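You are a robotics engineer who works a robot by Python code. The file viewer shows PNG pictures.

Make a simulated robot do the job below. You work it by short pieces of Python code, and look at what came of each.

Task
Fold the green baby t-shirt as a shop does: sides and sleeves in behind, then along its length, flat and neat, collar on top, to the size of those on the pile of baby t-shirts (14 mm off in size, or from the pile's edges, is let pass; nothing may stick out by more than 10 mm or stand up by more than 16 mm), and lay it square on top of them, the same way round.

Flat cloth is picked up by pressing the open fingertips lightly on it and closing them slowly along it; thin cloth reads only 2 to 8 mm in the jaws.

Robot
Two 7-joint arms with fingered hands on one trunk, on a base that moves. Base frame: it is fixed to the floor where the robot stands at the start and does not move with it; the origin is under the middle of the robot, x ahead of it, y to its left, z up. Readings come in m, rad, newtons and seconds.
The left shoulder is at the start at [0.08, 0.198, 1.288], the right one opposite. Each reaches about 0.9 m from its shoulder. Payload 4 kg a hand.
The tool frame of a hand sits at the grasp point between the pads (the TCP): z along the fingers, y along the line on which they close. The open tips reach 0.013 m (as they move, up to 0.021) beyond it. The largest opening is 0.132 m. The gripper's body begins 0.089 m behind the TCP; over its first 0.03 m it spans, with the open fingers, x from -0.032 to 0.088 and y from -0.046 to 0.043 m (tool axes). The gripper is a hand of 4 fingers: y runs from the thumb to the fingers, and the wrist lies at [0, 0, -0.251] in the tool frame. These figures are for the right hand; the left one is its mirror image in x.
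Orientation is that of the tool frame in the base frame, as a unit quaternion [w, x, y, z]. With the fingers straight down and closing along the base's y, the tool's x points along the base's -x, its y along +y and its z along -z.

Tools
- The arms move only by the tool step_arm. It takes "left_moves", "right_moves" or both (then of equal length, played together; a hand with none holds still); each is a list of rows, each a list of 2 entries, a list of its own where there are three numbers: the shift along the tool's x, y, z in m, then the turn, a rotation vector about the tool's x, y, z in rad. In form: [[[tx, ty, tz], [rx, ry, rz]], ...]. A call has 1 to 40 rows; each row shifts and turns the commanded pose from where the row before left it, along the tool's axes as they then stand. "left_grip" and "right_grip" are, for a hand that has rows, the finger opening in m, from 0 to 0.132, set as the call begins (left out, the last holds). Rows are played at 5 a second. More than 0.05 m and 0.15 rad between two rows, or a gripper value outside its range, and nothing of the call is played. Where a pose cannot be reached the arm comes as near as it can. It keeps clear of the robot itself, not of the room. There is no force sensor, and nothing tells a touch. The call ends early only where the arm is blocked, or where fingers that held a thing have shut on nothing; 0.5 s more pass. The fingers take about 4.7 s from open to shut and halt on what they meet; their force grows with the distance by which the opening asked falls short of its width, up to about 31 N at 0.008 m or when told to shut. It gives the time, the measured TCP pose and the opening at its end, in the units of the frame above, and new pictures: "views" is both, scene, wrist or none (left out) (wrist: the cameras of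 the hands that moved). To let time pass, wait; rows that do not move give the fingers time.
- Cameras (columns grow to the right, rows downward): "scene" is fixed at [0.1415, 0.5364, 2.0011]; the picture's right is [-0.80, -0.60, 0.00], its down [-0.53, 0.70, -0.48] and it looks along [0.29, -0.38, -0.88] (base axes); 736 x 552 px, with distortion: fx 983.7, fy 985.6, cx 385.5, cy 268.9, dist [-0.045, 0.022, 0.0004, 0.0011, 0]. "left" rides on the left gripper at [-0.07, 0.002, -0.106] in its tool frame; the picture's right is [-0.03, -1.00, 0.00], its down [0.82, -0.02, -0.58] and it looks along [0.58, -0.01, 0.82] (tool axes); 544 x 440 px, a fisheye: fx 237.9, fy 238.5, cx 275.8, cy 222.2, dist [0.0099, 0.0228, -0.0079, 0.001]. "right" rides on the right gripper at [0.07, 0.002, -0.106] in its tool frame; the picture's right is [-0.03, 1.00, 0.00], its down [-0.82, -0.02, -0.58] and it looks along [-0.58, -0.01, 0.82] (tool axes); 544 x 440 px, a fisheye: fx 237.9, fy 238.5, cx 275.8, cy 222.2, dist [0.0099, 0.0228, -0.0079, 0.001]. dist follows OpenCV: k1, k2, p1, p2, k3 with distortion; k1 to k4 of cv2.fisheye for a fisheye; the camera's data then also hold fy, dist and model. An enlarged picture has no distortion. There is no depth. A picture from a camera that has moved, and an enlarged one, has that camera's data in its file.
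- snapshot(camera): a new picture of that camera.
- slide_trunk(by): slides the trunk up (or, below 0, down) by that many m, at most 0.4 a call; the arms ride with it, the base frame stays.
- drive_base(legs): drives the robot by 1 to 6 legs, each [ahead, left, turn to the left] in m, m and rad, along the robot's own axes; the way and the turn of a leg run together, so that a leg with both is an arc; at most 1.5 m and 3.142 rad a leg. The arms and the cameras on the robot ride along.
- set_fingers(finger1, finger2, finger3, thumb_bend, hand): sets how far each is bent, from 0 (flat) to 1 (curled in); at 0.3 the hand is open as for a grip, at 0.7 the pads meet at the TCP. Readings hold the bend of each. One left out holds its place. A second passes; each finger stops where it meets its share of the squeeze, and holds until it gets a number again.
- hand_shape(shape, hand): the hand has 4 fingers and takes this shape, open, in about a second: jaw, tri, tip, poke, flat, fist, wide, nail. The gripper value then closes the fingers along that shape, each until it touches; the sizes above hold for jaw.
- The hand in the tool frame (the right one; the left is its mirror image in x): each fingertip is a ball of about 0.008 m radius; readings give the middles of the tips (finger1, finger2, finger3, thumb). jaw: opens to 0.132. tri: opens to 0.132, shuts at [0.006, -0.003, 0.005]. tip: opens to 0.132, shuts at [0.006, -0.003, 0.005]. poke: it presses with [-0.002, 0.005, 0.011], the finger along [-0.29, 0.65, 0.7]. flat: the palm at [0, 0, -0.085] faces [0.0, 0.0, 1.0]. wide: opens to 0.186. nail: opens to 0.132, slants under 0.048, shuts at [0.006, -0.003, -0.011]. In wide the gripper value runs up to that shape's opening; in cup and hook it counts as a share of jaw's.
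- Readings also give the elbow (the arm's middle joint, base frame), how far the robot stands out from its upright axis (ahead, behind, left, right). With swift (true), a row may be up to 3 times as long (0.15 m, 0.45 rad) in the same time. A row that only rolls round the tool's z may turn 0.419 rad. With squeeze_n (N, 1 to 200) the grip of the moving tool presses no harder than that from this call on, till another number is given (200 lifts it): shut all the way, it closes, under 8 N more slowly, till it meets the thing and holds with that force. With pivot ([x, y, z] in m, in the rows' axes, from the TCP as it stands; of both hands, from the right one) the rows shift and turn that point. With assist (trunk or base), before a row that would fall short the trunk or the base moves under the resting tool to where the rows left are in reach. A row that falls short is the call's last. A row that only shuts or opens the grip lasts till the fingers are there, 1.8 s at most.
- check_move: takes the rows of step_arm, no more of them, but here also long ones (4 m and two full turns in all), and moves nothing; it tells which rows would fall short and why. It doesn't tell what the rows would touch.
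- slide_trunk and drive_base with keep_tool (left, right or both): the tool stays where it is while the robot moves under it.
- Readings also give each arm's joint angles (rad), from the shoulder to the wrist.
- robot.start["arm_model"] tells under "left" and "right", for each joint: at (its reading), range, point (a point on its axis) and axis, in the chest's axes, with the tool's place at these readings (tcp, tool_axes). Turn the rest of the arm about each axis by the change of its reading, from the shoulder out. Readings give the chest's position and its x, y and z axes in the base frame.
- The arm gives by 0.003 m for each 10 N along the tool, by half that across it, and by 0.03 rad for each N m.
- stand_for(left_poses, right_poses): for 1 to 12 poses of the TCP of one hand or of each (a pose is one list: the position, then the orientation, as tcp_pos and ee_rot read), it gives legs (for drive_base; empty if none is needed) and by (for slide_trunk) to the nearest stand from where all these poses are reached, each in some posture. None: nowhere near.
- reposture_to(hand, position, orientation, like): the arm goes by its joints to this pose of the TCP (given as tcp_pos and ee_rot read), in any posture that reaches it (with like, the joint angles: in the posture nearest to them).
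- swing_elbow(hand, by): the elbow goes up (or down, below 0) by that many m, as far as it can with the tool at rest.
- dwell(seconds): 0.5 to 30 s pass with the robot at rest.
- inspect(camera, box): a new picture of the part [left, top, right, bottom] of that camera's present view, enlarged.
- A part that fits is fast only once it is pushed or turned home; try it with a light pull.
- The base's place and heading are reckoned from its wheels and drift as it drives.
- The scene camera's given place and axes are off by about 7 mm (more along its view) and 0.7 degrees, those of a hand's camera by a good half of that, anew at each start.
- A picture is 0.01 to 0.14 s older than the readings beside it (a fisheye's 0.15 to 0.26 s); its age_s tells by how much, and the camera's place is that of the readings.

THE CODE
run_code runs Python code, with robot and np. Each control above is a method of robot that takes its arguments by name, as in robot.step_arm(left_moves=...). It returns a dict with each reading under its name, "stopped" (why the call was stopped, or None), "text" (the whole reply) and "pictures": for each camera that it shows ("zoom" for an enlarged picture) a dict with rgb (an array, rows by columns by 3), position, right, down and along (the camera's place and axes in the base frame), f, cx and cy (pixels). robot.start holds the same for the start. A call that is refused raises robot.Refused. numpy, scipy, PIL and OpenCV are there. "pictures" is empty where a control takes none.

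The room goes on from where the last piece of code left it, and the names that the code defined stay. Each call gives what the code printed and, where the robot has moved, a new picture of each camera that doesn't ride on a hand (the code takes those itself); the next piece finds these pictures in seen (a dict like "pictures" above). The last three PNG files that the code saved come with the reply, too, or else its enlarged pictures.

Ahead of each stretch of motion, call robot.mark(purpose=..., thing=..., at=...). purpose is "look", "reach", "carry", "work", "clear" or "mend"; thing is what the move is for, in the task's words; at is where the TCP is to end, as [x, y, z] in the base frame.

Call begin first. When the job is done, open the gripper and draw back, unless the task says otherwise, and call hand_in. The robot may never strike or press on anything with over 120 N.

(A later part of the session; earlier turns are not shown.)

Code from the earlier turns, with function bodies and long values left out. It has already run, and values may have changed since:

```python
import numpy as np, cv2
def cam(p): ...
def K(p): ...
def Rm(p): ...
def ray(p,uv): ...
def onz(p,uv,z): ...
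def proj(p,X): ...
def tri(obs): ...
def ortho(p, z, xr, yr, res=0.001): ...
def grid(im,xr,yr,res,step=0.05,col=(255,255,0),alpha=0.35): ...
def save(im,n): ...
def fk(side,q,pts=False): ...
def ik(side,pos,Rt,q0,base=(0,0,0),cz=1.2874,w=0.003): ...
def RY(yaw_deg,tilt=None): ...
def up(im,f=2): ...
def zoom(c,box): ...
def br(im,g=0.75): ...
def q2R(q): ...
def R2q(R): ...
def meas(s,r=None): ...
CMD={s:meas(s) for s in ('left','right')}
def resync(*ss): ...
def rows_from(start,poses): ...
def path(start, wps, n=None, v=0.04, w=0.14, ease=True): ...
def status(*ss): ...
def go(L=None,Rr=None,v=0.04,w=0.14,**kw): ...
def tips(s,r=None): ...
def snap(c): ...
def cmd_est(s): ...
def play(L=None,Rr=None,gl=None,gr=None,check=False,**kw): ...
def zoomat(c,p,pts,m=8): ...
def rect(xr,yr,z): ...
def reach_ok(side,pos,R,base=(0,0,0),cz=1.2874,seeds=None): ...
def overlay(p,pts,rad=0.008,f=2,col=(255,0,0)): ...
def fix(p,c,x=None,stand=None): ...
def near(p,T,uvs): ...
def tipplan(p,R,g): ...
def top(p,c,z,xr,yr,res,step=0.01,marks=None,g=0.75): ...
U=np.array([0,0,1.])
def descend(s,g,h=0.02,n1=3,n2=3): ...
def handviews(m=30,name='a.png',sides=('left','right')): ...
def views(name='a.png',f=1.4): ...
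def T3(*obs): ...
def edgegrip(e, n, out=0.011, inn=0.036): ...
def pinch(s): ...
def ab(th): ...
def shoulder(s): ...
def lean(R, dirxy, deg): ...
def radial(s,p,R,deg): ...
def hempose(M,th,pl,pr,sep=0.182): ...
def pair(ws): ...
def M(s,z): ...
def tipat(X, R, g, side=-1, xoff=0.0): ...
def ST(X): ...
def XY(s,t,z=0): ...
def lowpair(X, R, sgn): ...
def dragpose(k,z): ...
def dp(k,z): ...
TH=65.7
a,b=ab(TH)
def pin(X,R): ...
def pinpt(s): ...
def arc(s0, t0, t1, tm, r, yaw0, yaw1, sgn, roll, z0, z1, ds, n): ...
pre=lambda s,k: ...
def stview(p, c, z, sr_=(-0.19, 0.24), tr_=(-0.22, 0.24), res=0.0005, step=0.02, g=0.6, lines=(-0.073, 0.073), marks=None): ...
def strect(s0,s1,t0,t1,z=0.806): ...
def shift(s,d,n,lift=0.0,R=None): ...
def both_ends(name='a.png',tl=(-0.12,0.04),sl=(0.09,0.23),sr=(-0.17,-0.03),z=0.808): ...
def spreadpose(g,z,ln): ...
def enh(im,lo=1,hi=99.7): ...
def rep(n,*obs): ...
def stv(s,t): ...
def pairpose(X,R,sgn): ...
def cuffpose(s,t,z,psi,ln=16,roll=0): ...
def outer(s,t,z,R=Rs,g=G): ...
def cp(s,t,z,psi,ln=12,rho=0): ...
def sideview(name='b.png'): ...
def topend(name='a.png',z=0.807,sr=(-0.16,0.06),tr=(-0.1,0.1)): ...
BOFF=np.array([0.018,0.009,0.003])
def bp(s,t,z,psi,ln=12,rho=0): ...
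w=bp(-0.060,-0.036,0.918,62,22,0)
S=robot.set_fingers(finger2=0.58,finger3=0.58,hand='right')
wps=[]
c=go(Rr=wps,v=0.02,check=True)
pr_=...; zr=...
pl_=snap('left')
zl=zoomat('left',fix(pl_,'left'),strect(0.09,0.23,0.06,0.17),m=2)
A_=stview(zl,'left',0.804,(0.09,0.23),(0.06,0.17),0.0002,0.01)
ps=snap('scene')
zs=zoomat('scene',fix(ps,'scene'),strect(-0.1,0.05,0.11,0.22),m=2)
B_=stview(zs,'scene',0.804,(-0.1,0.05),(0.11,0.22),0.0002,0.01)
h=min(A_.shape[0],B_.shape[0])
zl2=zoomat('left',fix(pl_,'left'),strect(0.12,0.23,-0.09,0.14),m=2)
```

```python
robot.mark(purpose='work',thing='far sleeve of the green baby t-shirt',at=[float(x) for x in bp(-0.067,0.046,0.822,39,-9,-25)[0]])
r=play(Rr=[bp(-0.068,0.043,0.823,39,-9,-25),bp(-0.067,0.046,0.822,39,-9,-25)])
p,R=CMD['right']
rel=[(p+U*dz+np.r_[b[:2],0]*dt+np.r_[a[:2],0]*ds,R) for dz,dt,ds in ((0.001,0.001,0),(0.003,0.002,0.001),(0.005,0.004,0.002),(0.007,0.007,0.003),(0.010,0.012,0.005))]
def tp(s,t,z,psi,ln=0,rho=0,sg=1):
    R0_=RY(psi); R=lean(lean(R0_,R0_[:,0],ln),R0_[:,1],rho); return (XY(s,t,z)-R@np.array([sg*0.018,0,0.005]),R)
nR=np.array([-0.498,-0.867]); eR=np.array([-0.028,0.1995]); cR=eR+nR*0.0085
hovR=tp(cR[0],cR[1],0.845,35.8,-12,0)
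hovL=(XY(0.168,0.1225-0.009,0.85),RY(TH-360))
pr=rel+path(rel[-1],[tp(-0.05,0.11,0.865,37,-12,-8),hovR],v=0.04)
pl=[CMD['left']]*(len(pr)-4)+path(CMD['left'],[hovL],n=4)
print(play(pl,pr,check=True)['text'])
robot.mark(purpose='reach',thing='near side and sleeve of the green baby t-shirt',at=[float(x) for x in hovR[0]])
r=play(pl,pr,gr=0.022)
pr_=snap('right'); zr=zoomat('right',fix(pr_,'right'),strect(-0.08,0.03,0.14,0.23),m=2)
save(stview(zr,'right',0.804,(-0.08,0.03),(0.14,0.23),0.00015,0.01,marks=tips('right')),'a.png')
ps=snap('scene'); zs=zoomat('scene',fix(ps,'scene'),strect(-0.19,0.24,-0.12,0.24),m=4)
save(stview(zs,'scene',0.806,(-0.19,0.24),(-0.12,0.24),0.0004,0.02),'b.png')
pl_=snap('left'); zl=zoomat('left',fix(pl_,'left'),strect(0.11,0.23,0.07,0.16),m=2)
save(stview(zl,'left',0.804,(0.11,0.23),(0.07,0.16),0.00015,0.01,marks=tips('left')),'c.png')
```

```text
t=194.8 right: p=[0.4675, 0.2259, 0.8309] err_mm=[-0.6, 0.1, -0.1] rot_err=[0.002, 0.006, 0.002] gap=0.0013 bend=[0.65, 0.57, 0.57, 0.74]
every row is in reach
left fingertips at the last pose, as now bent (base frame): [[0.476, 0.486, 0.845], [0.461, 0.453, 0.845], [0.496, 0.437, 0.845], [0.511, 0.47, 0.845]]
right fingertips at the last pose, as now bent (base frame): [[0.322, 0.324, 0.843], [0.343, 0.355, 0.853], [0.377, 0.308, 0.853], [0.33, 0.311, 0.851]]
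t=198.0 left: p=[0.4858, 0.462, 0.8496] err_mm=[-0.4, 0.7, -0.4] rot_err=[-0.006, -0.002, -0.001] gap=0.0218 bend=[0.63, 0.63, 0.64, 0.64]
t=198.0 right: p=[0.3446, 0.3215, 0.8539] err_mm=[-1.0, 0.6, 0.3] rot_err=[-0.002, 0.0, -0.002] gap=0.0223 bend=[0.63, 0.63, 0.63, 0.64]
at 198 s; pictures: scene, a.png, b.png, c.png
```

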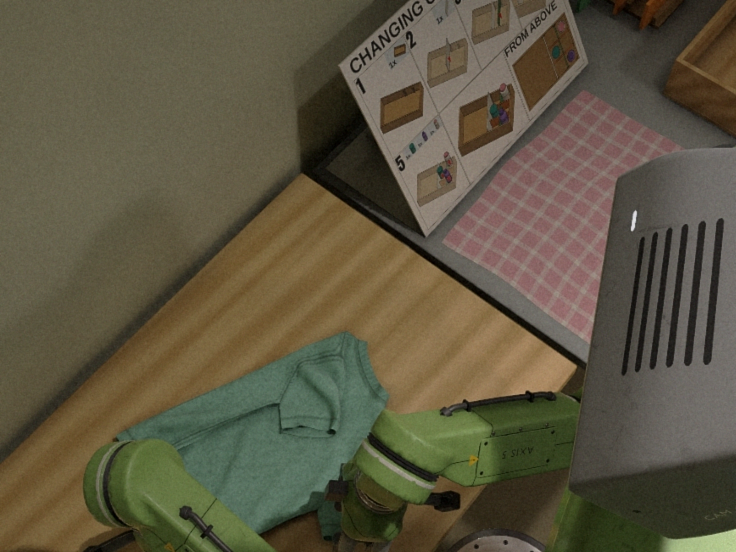

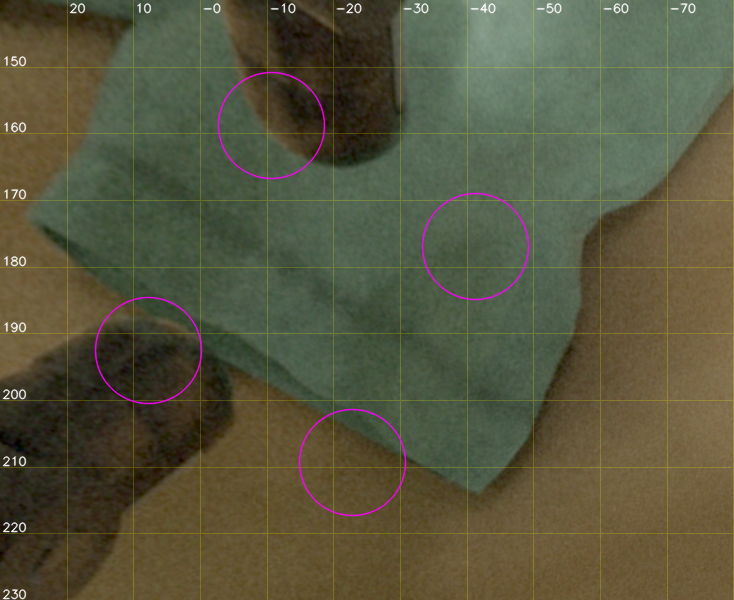

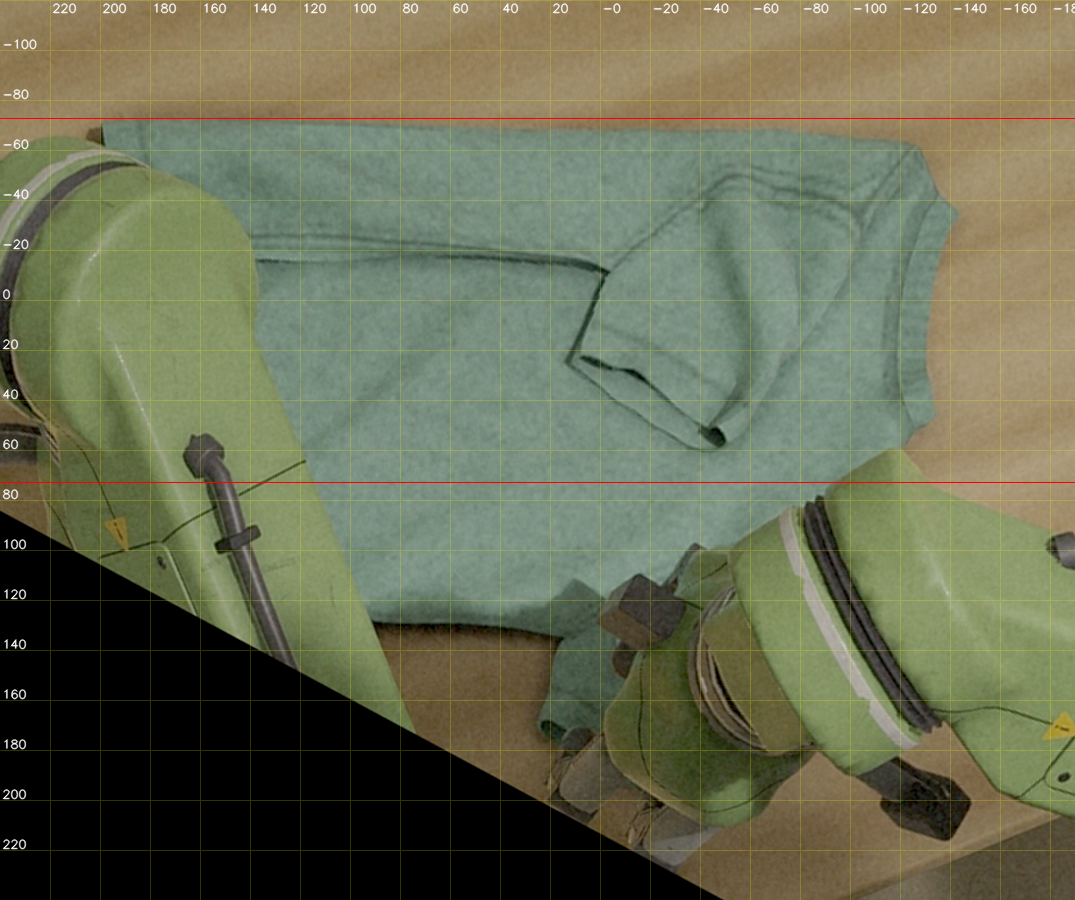

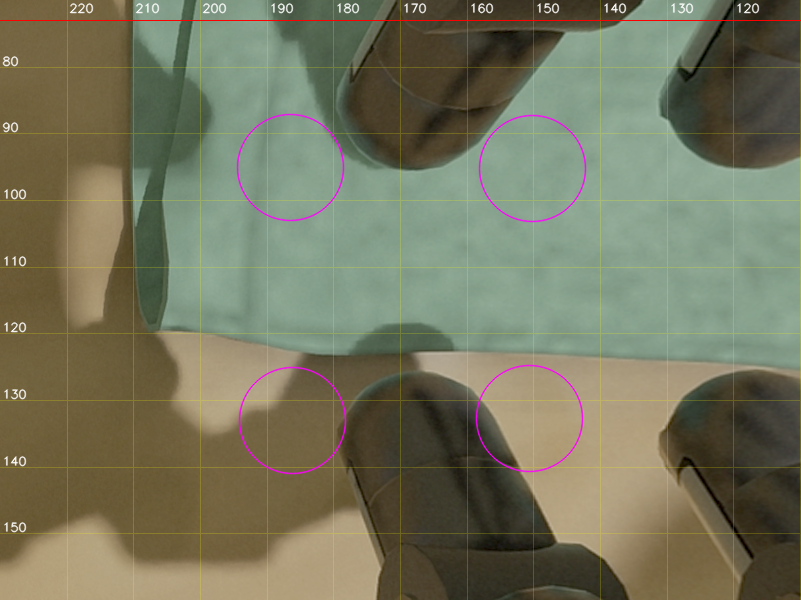

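```python
cR2=cR-nR*0.004
gR=tp(cR2[0],cR2[1],0.8085,35.8,-12,0); gL=(XY(0.168,0.1225-0.009,0.8135),RY(TH-360))
robot.mark(purpose='reach',thing='near side and sleeve of the green baby t-shirt',at=[float(x) for x in gR[0]])
def down(s,g,hs=(0.024,0.012,0.005,0.0015,0.0)): return [(g[0]+h*U,g[1]) for h in hs]
r=play(down('left',gL),down('right',gR))
nRw=np.r_[nR[0]*a[:2]+nR[1]*b[:2],0]; nLw=-np.r_[b[:2],0]
def closing(s,n,d=0.008,rise=0.0015): p,R=CMD[s]; return [(p+n*d*k+U*rise*u,R) for k,u in ((0.25,0),(0.5,0),(0.75,0),(1,0),(1,0.5),(1,1))]
print(np.round(tips('left')[:,2],4),np.round(tips('right')[:,2],4))
r=play(closing('left',nLw),closing('right',nRw),gl=0.0,gr=0.0)
print(pinch('left'),pinch('right'))
handviews(m=45)
```

```text
t=199.4 left: p=[0.4864, 0.4615, 0.8154] err_mm=[0.2, 0.2, 1.9] rot_err=[-0.007, -0.007, -0.001] gap=0.0221 bend=[0.63, 0.63, 0.64, 0.63]
t=199.4 right: p=[0.3421, 0.3241, 0.8194] err_mm=[-1.1, -0.0, 2.3] rot_err=[-0.002, 0.0, 0.001] gap=0.0227 bend=[0.63, 0.63, 0.63, 0.63]
[0.81  0.811 0.81  0.81 ] [0.811 0.819 0.818 0.811]
t=201.1 left: p=[0.4941, 0.4582, 0.8169] err_mm=[0.6, 0.2, 1.9] rot_err=[-0.004, -0.005, -0.001] gap=0.0 bend=[0.7, 0.7, 0.7, 0.7]
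t=201.1 right: p=[0.3462, 0.3181, 0.8204] err_mm=[-1.7, 0.5, 1.8] rot_err=[-0.001, 0.003, 0.0] gap=0.0 bend=[0.7, 0.71, 0.71, 0.7]
[0.016 0.015] [0.015 0.01 ]
at 202 s; pictures: scene, a.png
```

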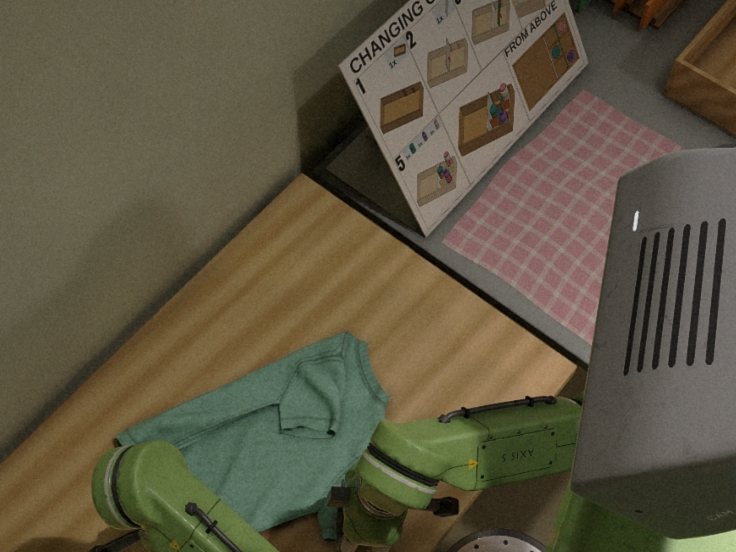

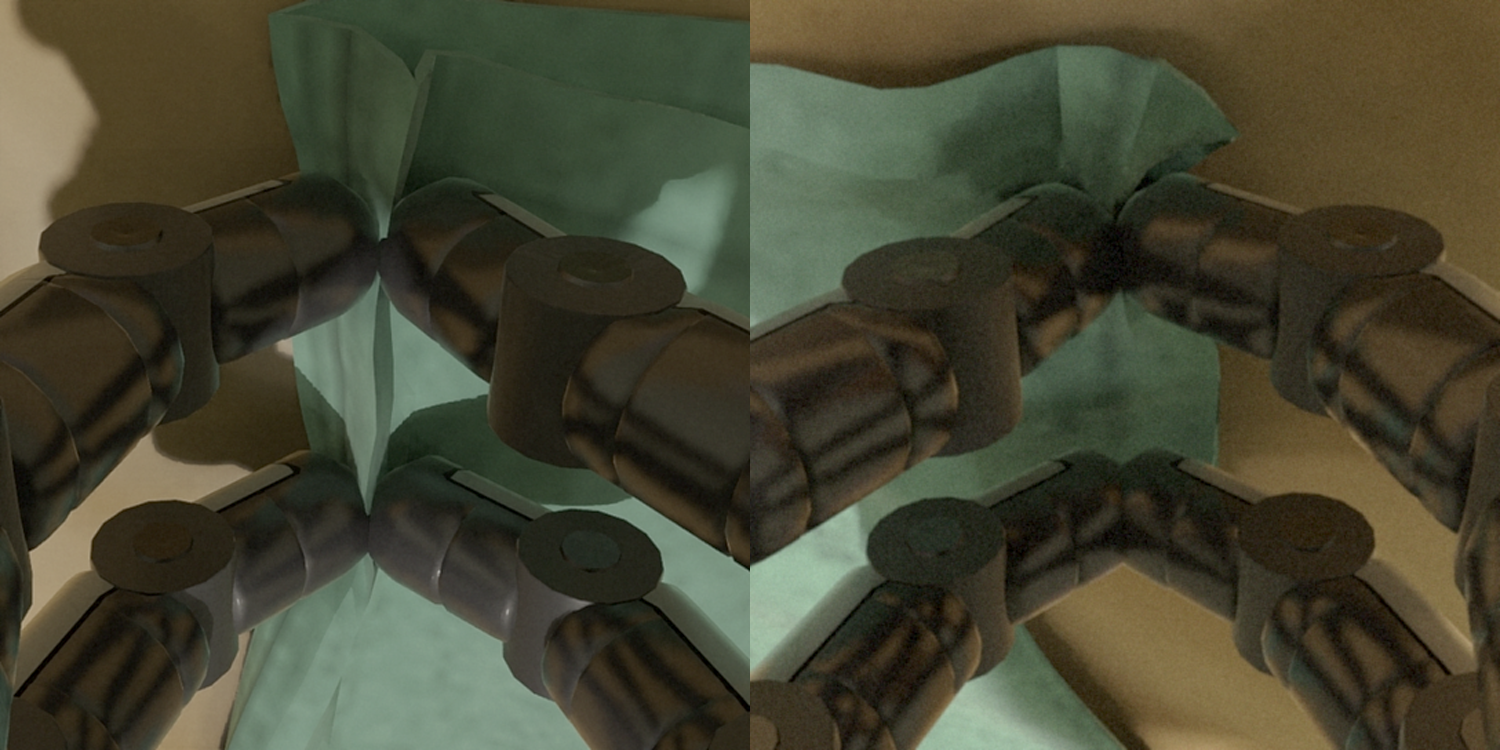

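```python
PL=pinpt('left'); PR=tips('right')[[0,3]].mean(0); print(ST(PL),PL[2],ST(PR),PR[2])
sL,tL=ST(PL); sR,tR=ST(PR)
n=16; wt=np.ones(n); wt[0]=0.5; wt[1]=0.8; wt[-1]=0.45; wt[-2]=0.75; ks=np.cumsum(wt)/wt.sum()
def arcpt(k,t0,t1,tm,r,z0,z1):
    ph=np.pi*k; c=np.cos(ph); t=tm+(t0-tm)*c if c>0 else tm+(tm-t1)*c
    return t, z0+(z1-z0)*k+(0.804+r-(z0+z1)/2)*np.sin(ph)
pl=[];pr=[]
for k in ks:
    t,z=arcpt(k,tL,0.047,0.075,0.036,0.8115,0.8185); pl.append(pin(XY(sL-0.002*k,t,z),lean(RY(TH-360),b,8*np.sin(np.pi*k*0.9)*k)))
    t,z=arcpt(k,tR,-0.030,0.079,0.112,0.8115,0.822); pr.append(tp(sR-0.002*k,t,z,35.8+59.9*k,-12+7*np.sin(np.pi*k),16*np.sin(np.pi*k*0.85)*k))
c=play(pl,pr,check=True); print(c['text'])
if 'every row' in c['text']:
    robot.mark(purpose='work',thing='near side and sleeve of the green baby t-shirt',at=[float(x) for x in pr[-1][0]])
    r=play(pl,pr); print(pinch('left'),pinch('right'))
    both_ends('a.png',tl=(-0.08,0.12))
    views('b.png')
    ps=snap('scene'); zs=zoomat('scene',fix(ps,'scene'),strect(-0.19,0.24,-0.12,0.14),m=4)
    save(stview(zs,'scene',0.807,(-0.19,0.24),(-0.12,0.14),0.0004,0.02),'c.png')
```

```text
[0.168 0.105] 0.8114001100689031 [-0.034  0.191] 0.8108947748066325
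every row is in reach
left fingertips at the last pose, as now bent (base frame): [[0.547, 0.452, 0.818], [0.533, 0.419, 0.818], [0.546, 0.413, 0.818], [0.561, 0.446, 0.818]]
right fingertips at the last pose, as now bent (base frame): [[0.525, 0.216, 0.822], [0.525, 0.251, 0.829], [0.533, 0.252, 0.828], [0.539, 0.218, 0.82]]
t=206.2 left: p=[0.5463, 0.4328, 0.8237] err_mm=[-0.1, 0.4, -0.3] rot_err=[-0.004, 0.005, -0.001] gap=0.0 bend=[0.7, 0.7, 0.7, 0.7]
t=206.2 right: p=[0.5315, 0.233, 0.8305] err_mm=[-0.8, 0.5, -0.1] rot_err=[-0.001, 0.005, 0.0] gap=0.0 bend=[0.71, 0.71, 0.71, 0.7]
[0.016 0.014] [0.014 0.01 ]
at 210 s; pictures: scene, a.png, b.png, c.png
```

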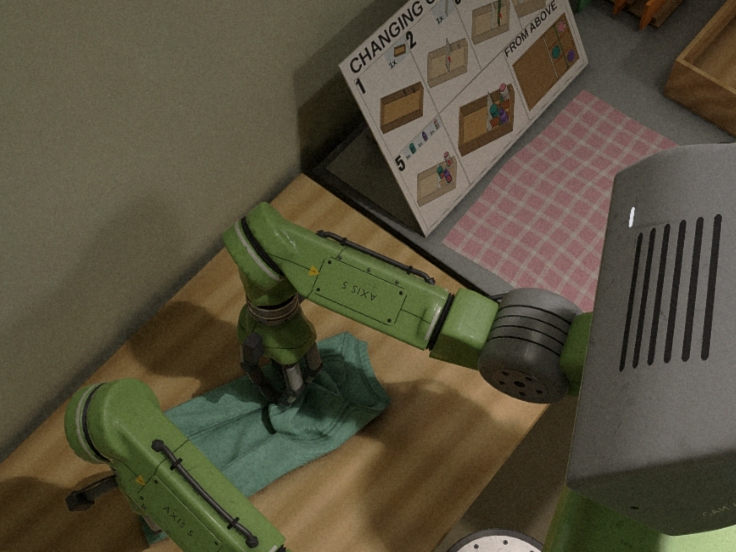

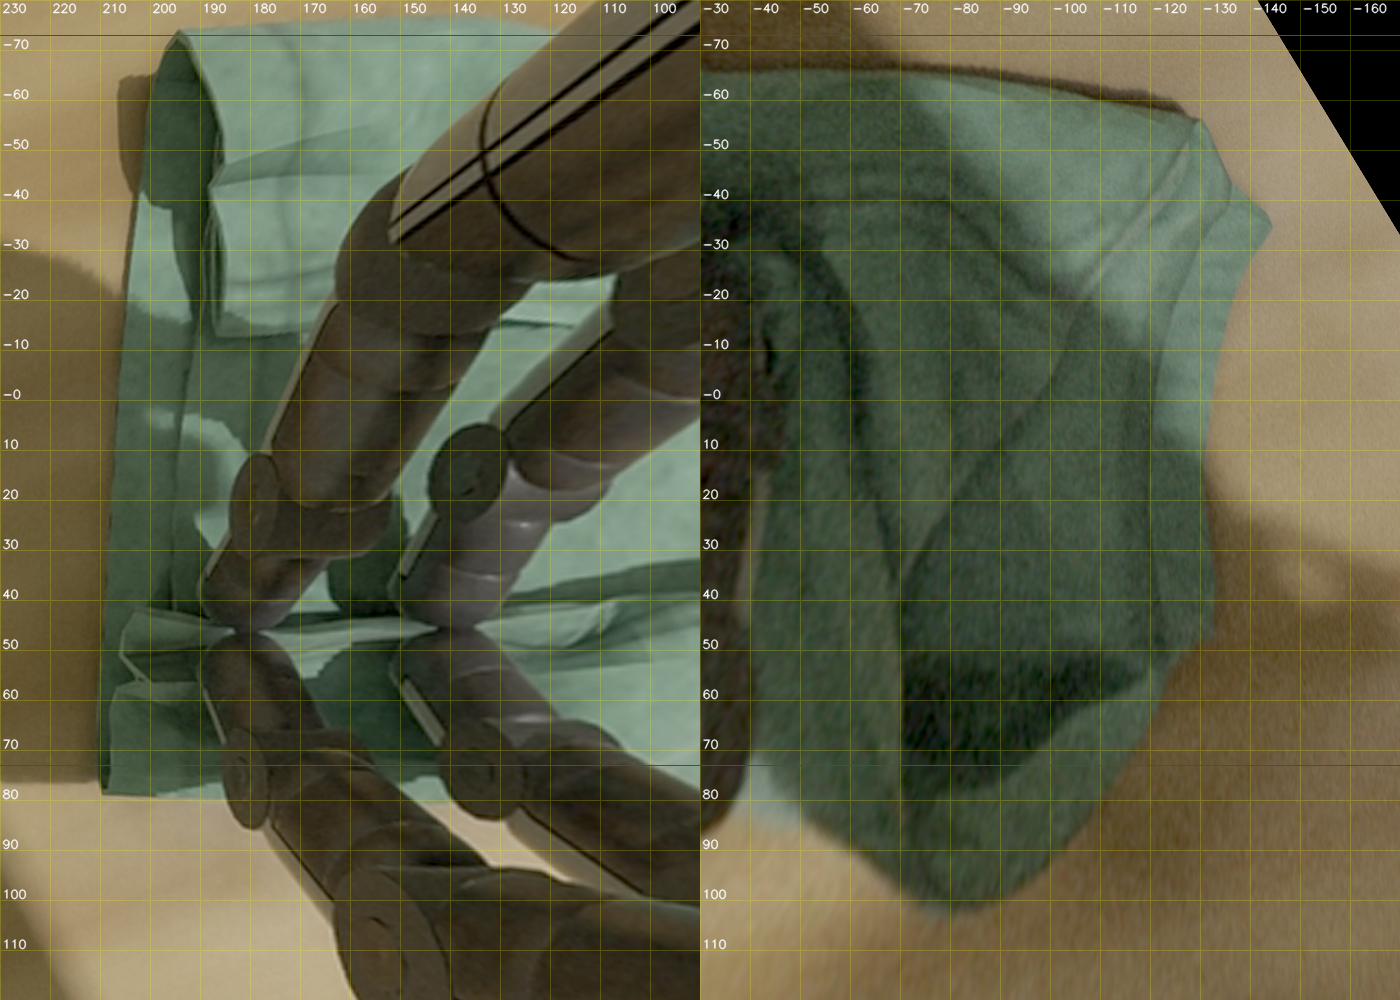

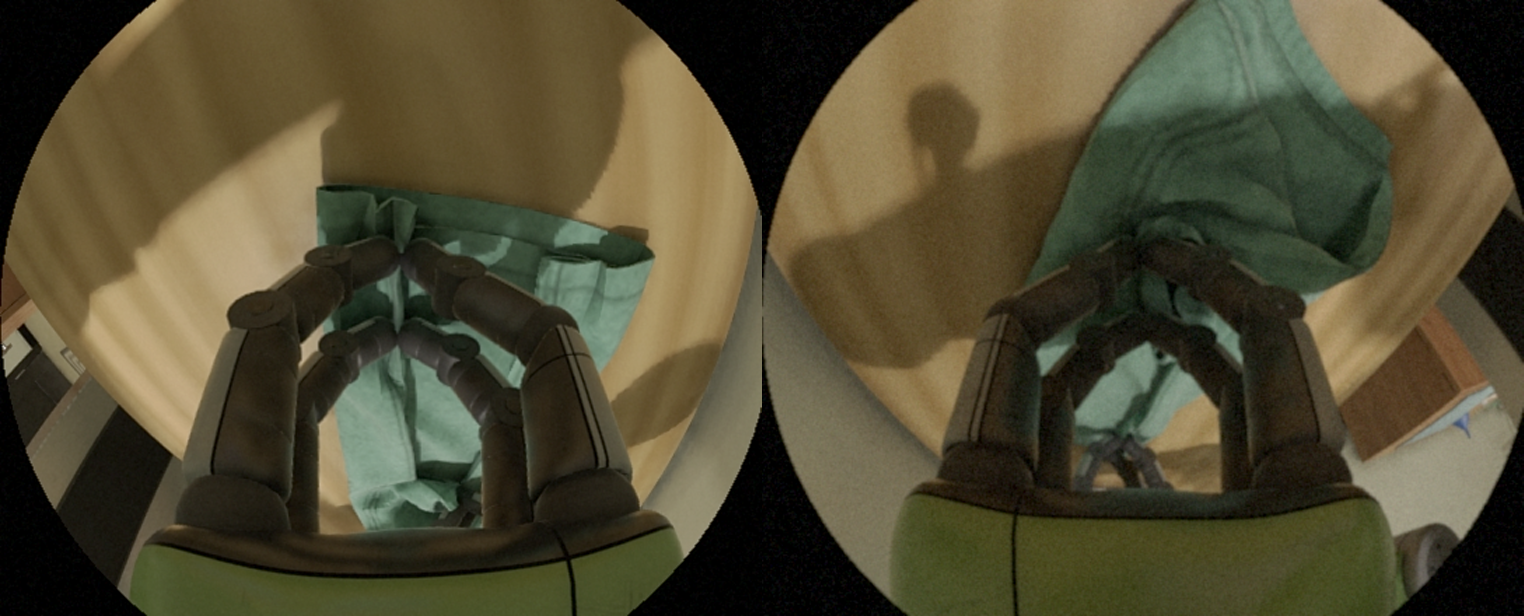

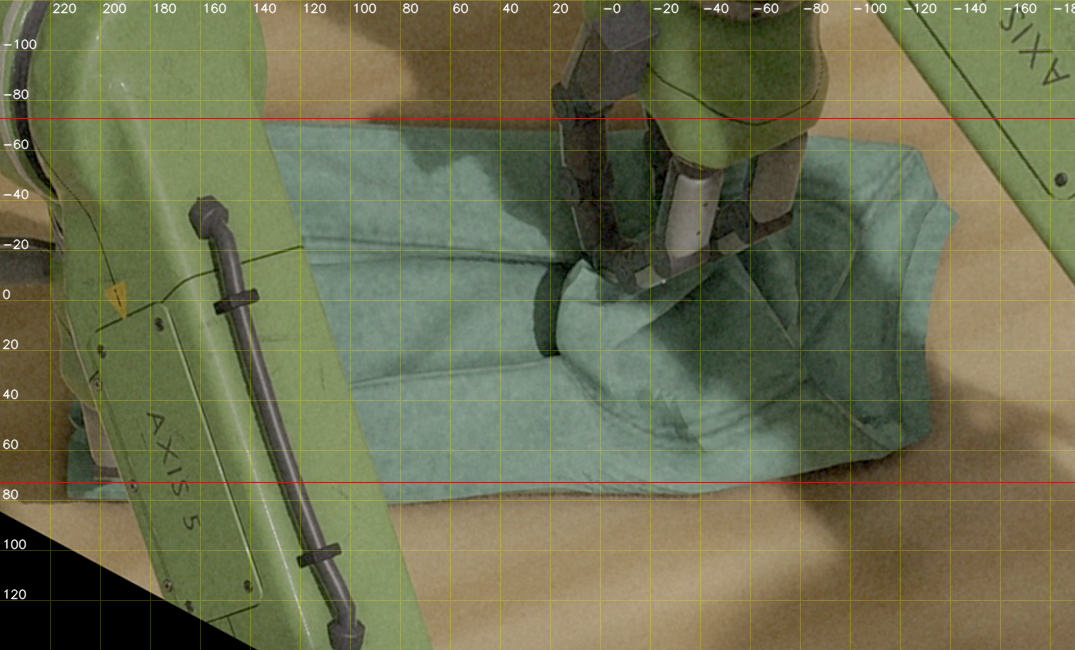

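```python
ps=snap('scene'); zs=zoomat('scene',fix(ps,'scene'),strect(-0.15,0.04,-0.07,0.1),m=2); save(cv2.resize(br(zs['rgb'],0.5),None,fx=1.5,fy=1.5,interpolation=cv2.INTER_CUBIC),'a.png')
pr_=snap('right'); zr=zoomat('right',fix(pr_,'right'),strect(-0.14,0.0,-0.04,0.1),m=6); save(cv2.resize(br(zr['rgb'],0.5),(1000,1000),interpolation=cv2.INTER_CUBIC),'b.png')
pl_=snap('left'); zl=zoomat('left',fix(pl_,'left'),strect(-0.12,0.08,-0.04,0.09),m=6); save(cv2.resize(br(zl['rgb'],0.6),(900,900),interpolation=cv2.INTER_CUBIC),'c.png')
print(ST(pr_['position']),pr_['position'][2],ST(ps['position']))
```

```text
[-0.095 -0.076] 0.9199 [0.095 0.459]
at 217 s; pictures: a.png, b.png, c.png
```

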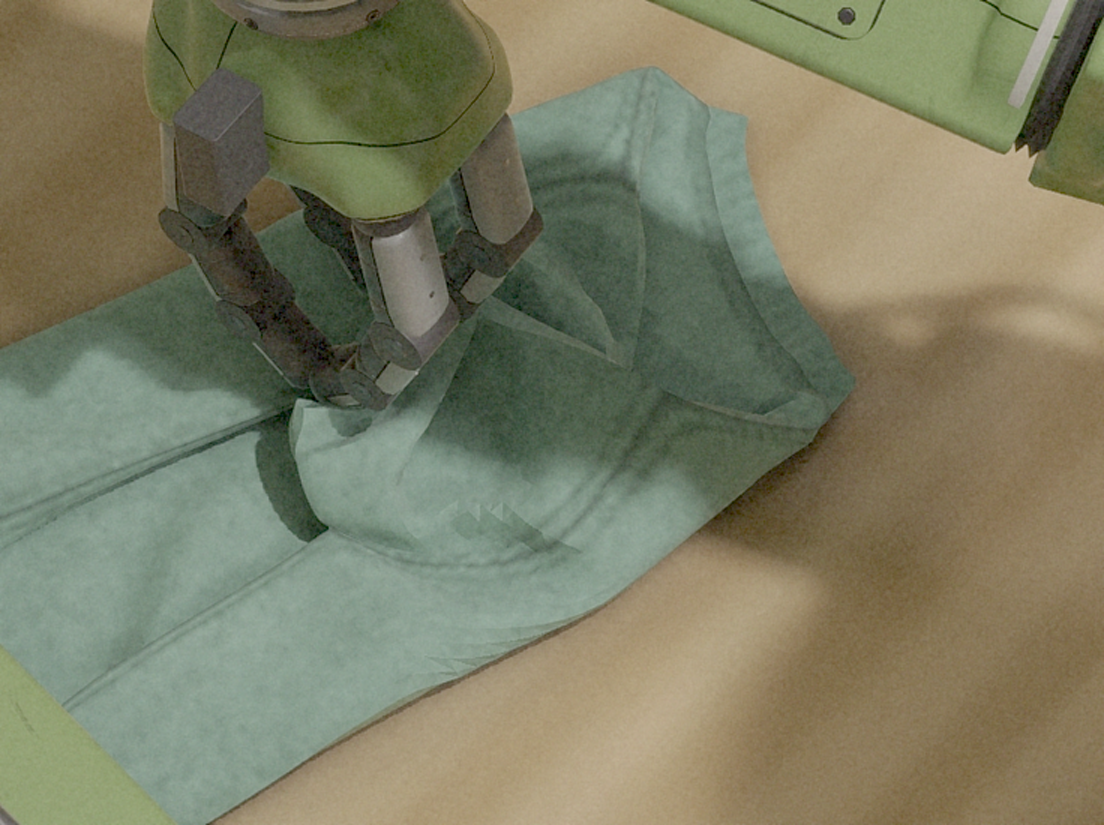

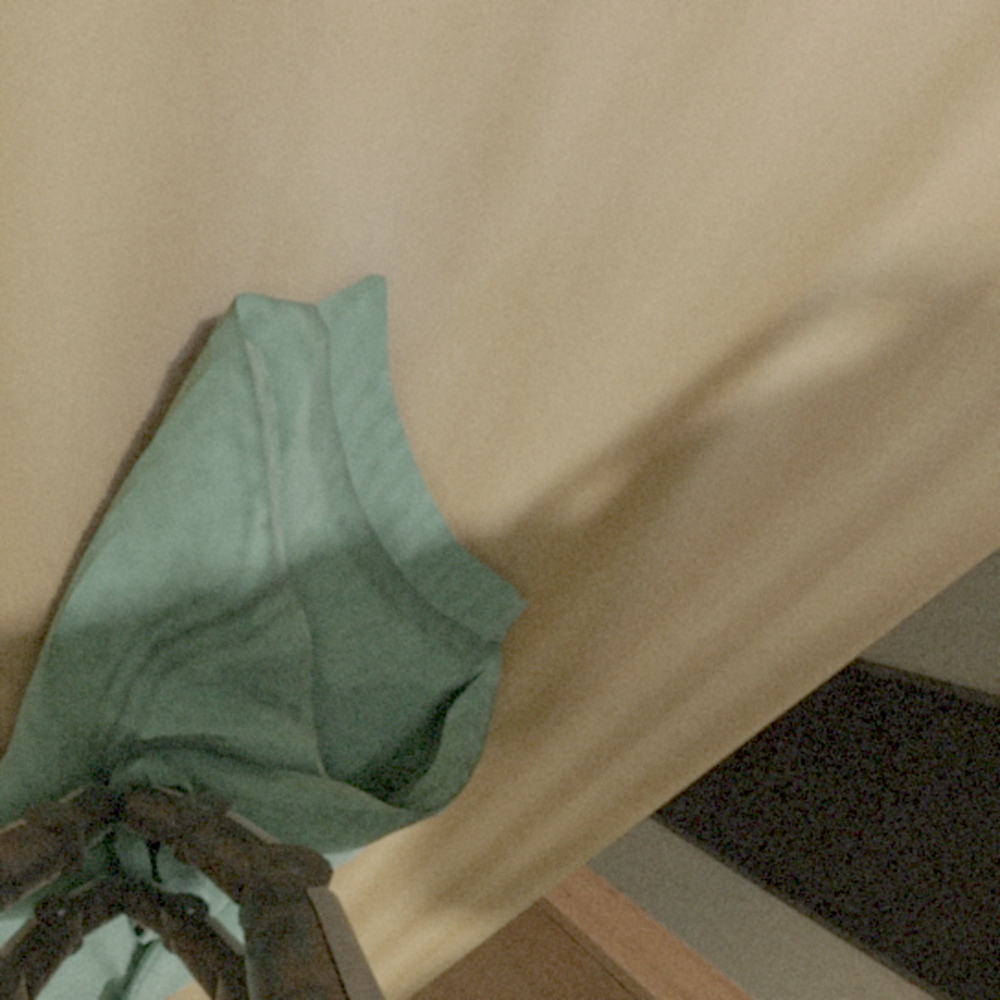

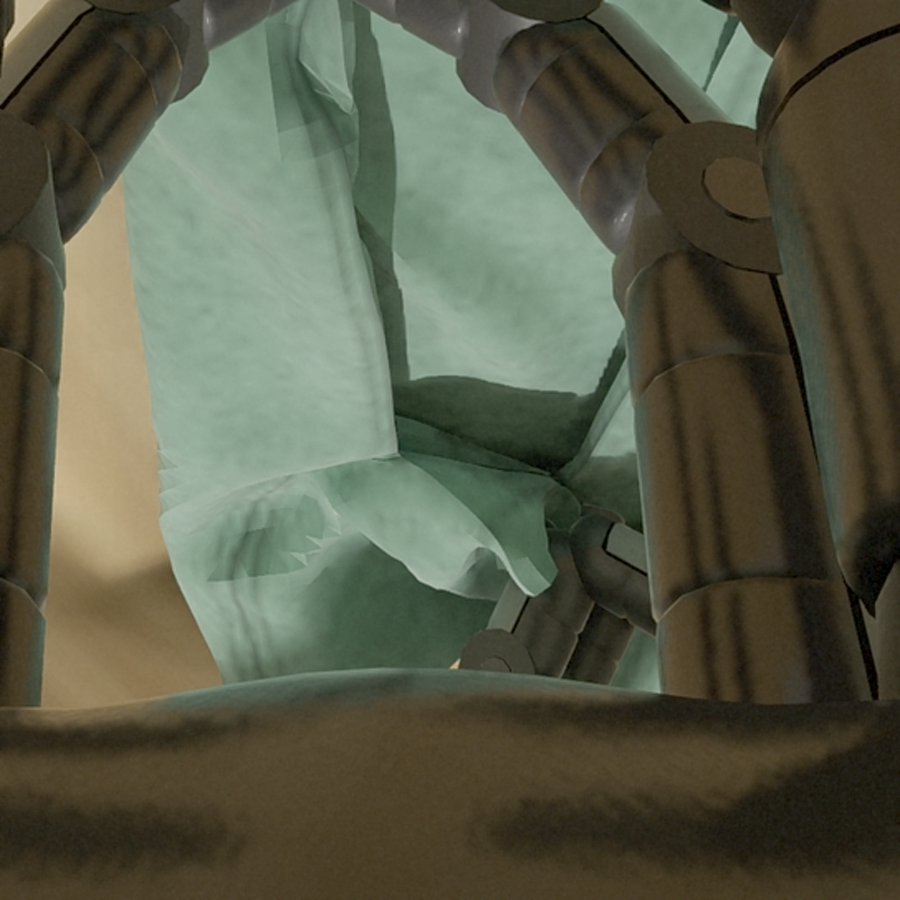

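```python
RLb=lean(RY(TH-360),-b,15)
def rr(psi,ln,rho): R0_=RY(psi); return lean(lean(R0_,R0_[:,0],ln),R0_[:,1],rho)
RRb=rr(95.7,-5,-15); yR=RY(95.7)[:,1]
B0=tips('right')[[0,3]].mean(0); X0=B0+yR*0.006; X0[2]=0.818
gL0=tipat(XY(0.166,0.049,0.8155),RLb,0.0,+1); gR0=tipat(X0+yR*0.001,RRb,0.0,+1,0.018)
pl=path(CMD['left'],[gL0],n=4); pr=path(CMD['right'],[gR0],n=4)
gs=[0.003,0.009,0.014,0.020,0.026,0.031,0.035,0.035,0.035,0.035]
dd=[0.0,0.0,0.002,0.006,0.011,0.016,0.021,0.026,0.030,0.032]
zz=[0,0,0,0,0,0,0,0.001,0.008,0.022]
pl2=[tipat(XY(0.166,0.049-d,0.8145+h),RLb,g,+1) for g,d,h in zip(gs,dd,zz)]
pr2=[tipat(X0-yR*d*0.85+U*(h-0.0005),RRb,g,+1,0.018) for g,d,h in zip(gs,dd,zz)]
c=play(pl+pl2,pr+pr2,check=True); print(c['text'])
if 'every row' in c['text']:
    robot.mark(purpose='work',thing='near side and sleeve of the green baby t-shirt',at=[float(x) for x in pl2[-1][0]])
    r=play(pl,pr); r=play(pl2,pr2,gl=0.035,gr=0.035)
    both_ends('a.png',tl=(-0.08,0.12))
    views('b.png')
    ps=snap('scene'); zs=zoomat('scene',fix(ps,'scene'),strect(-0.19,0.24,-0.12,0.14),m=4)
    save(stview(zs,'scene',0.807,(-0.19,0.24),(-0.12,0.14),0.0004,0.02),'c.png')
```

```text
every row is in reach
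left fingertips at the last pose, as now bent (base frame): [[0.596, 0.429, 0.84], [0.583, 0.396, 0.841], [0.595, 0.39, 0.845], [0.61, 0.423, 0.844]]
right fingertips at the last pose, as now bent (base frame): [[0.572, 0.221, 0.844], [0.569, 0.257, 0.847], [0.579, 0.258, 0.849], [0.586, 0.223, 0.846]]
t=222.1 left: p=[0.5501, 0.4309, 0.8225] err_mm=[0.1, 0.6, 0.1] rot_err=[-0.007, -0.001, -0.002] gap=0.0 bend=[0.7, 0.71, 0.7, 0.7]
t=222.1 right: p=[0.5295, 0.2346, 0.8265] err_mm=[-0.8, 0.6, 0.1] rot_err=[0.001, 0.006, -0.003] gap=0.0 bend=[0.71, 0.71, 0.71, 0.7]
t=224.9 left: p=[0.5944, 0.4103, 0.8481] err_mm=[-0.2, 0.1, 0.2] rot_err=[-0.005, -0.004, -0.002] gap=0.0357 bend=[0.59, 0.59, 0.59, 0.59]
t=224.9 right: p=[0.5741, 0.2388, 0.8522] err_mm=[-1.1, 0.3, -0.2] rot_err=[-0.0, 0.002, -0.001] gap=0.0347 bend=[0.6, 0.6, 0.59, 0.59]
at 225 s; pictures: scene, a.png, b.png, c.png
```

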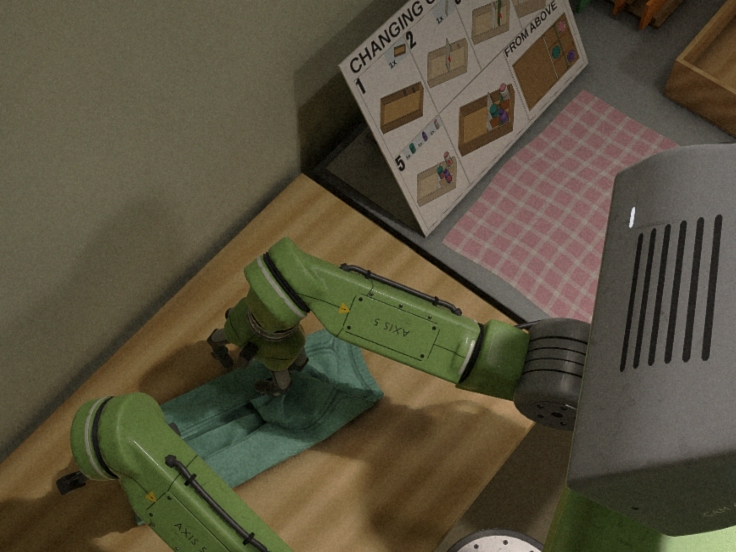

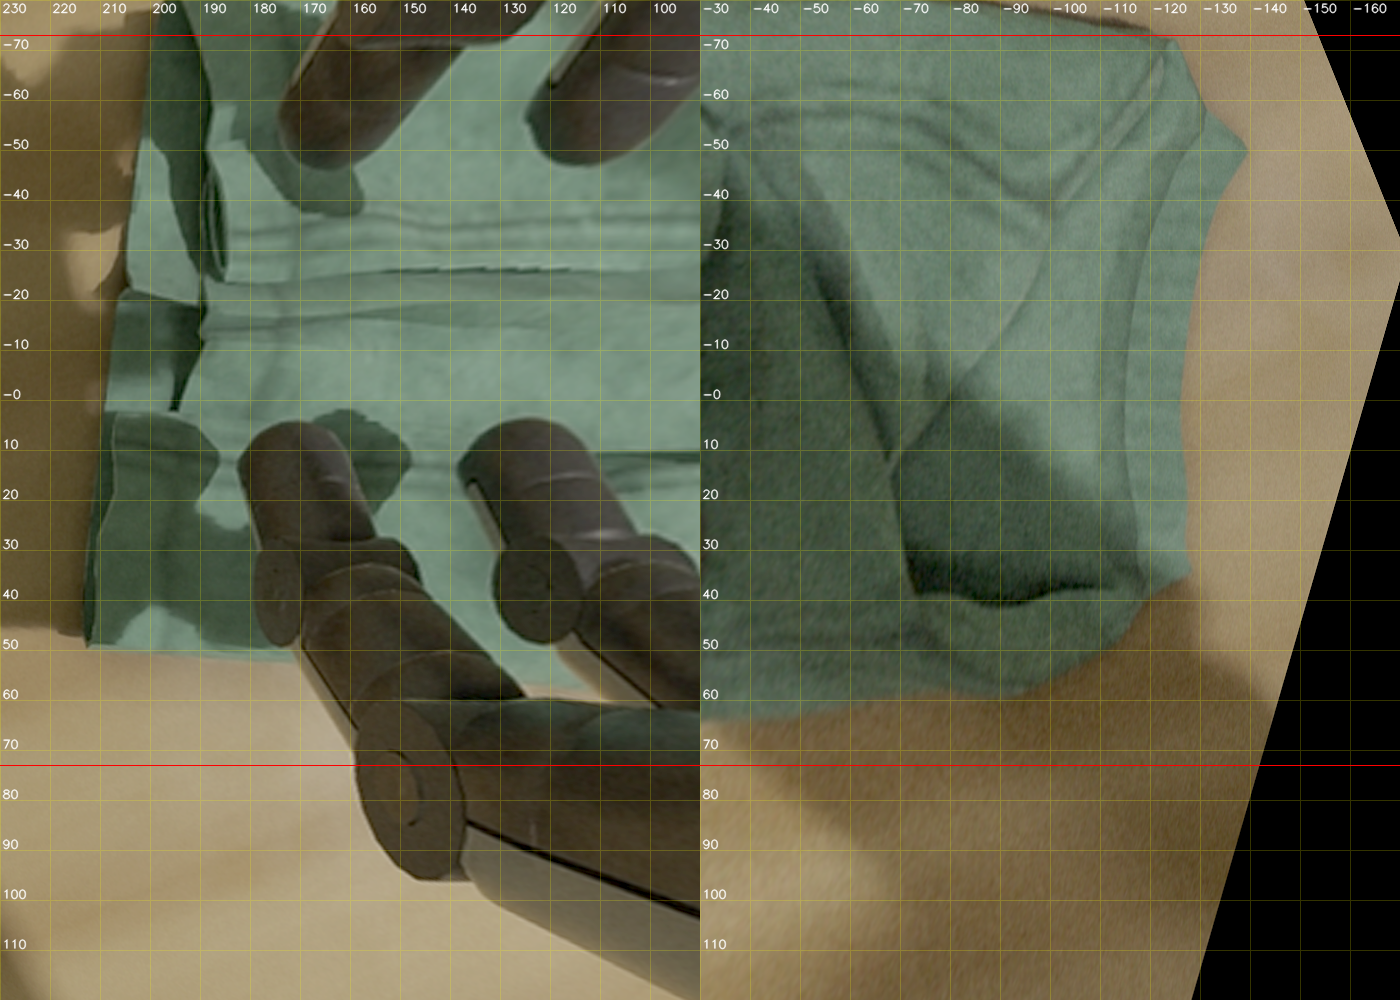

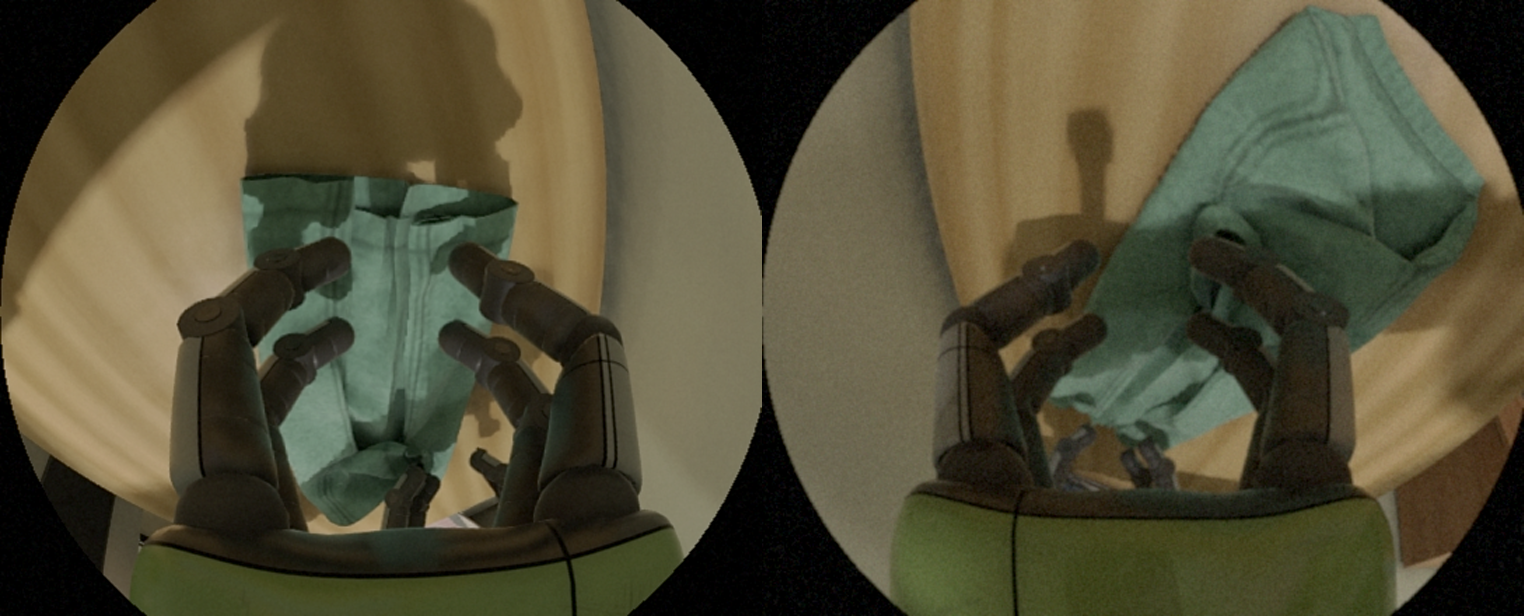

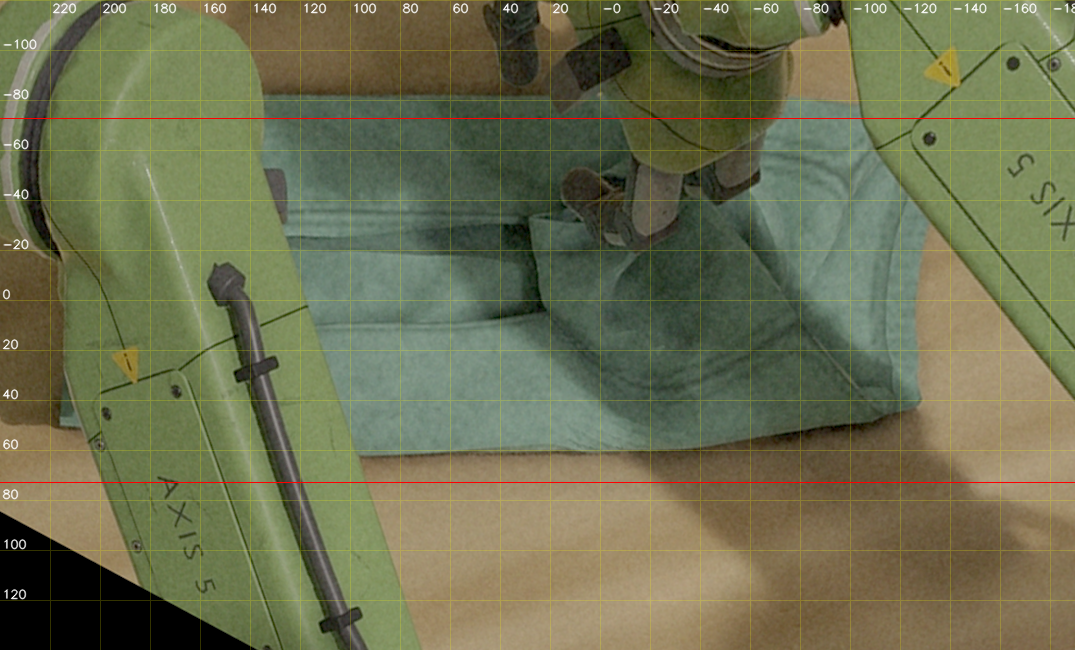

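```python
pl_=snap('left'); zl=zoomat('left',fix(pl_,'left'),strect(0.12,0.22,-0.09,0.06),m=6); save(cv2.resize(br(zl['rgb'],0.6),(1100,1100),interpolation=cv2.INTER_CUBIC),'a.png')
pr_=snap('right'); zr=zoomat('right',fix(pr_,'right'),strect(-0.13,0.03,-0.07,0.06),m=6); save(cv2.resize(br(zr['rgb'],0.5),(1100,1100),interpolation=cv2.INTER_CUBIC),'b.png')
zl2=zoomat('left',fix(pl_,'left'),strect(-0.12,0.06,-0.08,0.06),m=6); 
ps=snap('scene'); zs=zoomat('scene',fix(ps,'scene'),strect(-0.13,0.04,-0.07,0.07),m=2)
save(np.hstack([cv2.resize(br(zl2['rgb'],0.55),(800,800),interpolation=cv2.INTER_CUBIC),cv2.resize(br(zs['rgb'],0.5),(int(800*zs['rgb'].shape[1]/zs['rgb'].shape[0]),800),interpolation=cv2.INTER_CUBIC)]),'c.png')
print(ST(tips('left')),tips('left')[:,2],ST(tips('right')),tips('right')[:,2])
```

```text
[[ 0.185  0.017]
 [ 0.148  0.016]
 [ 0.148 -0.032]
 [ 0.184 -0.032]] [0.837 0.836 0.851 0.85 ] [[-0.025 -0.047]
 [ 0.006 -0.029]
 [ 0.029 -0.07 ]
 [-0.001 -0.09 ]] [0.838 0.843 0.856 0.852]
at 225 s; pictures: a.png, b.png, c.png
```

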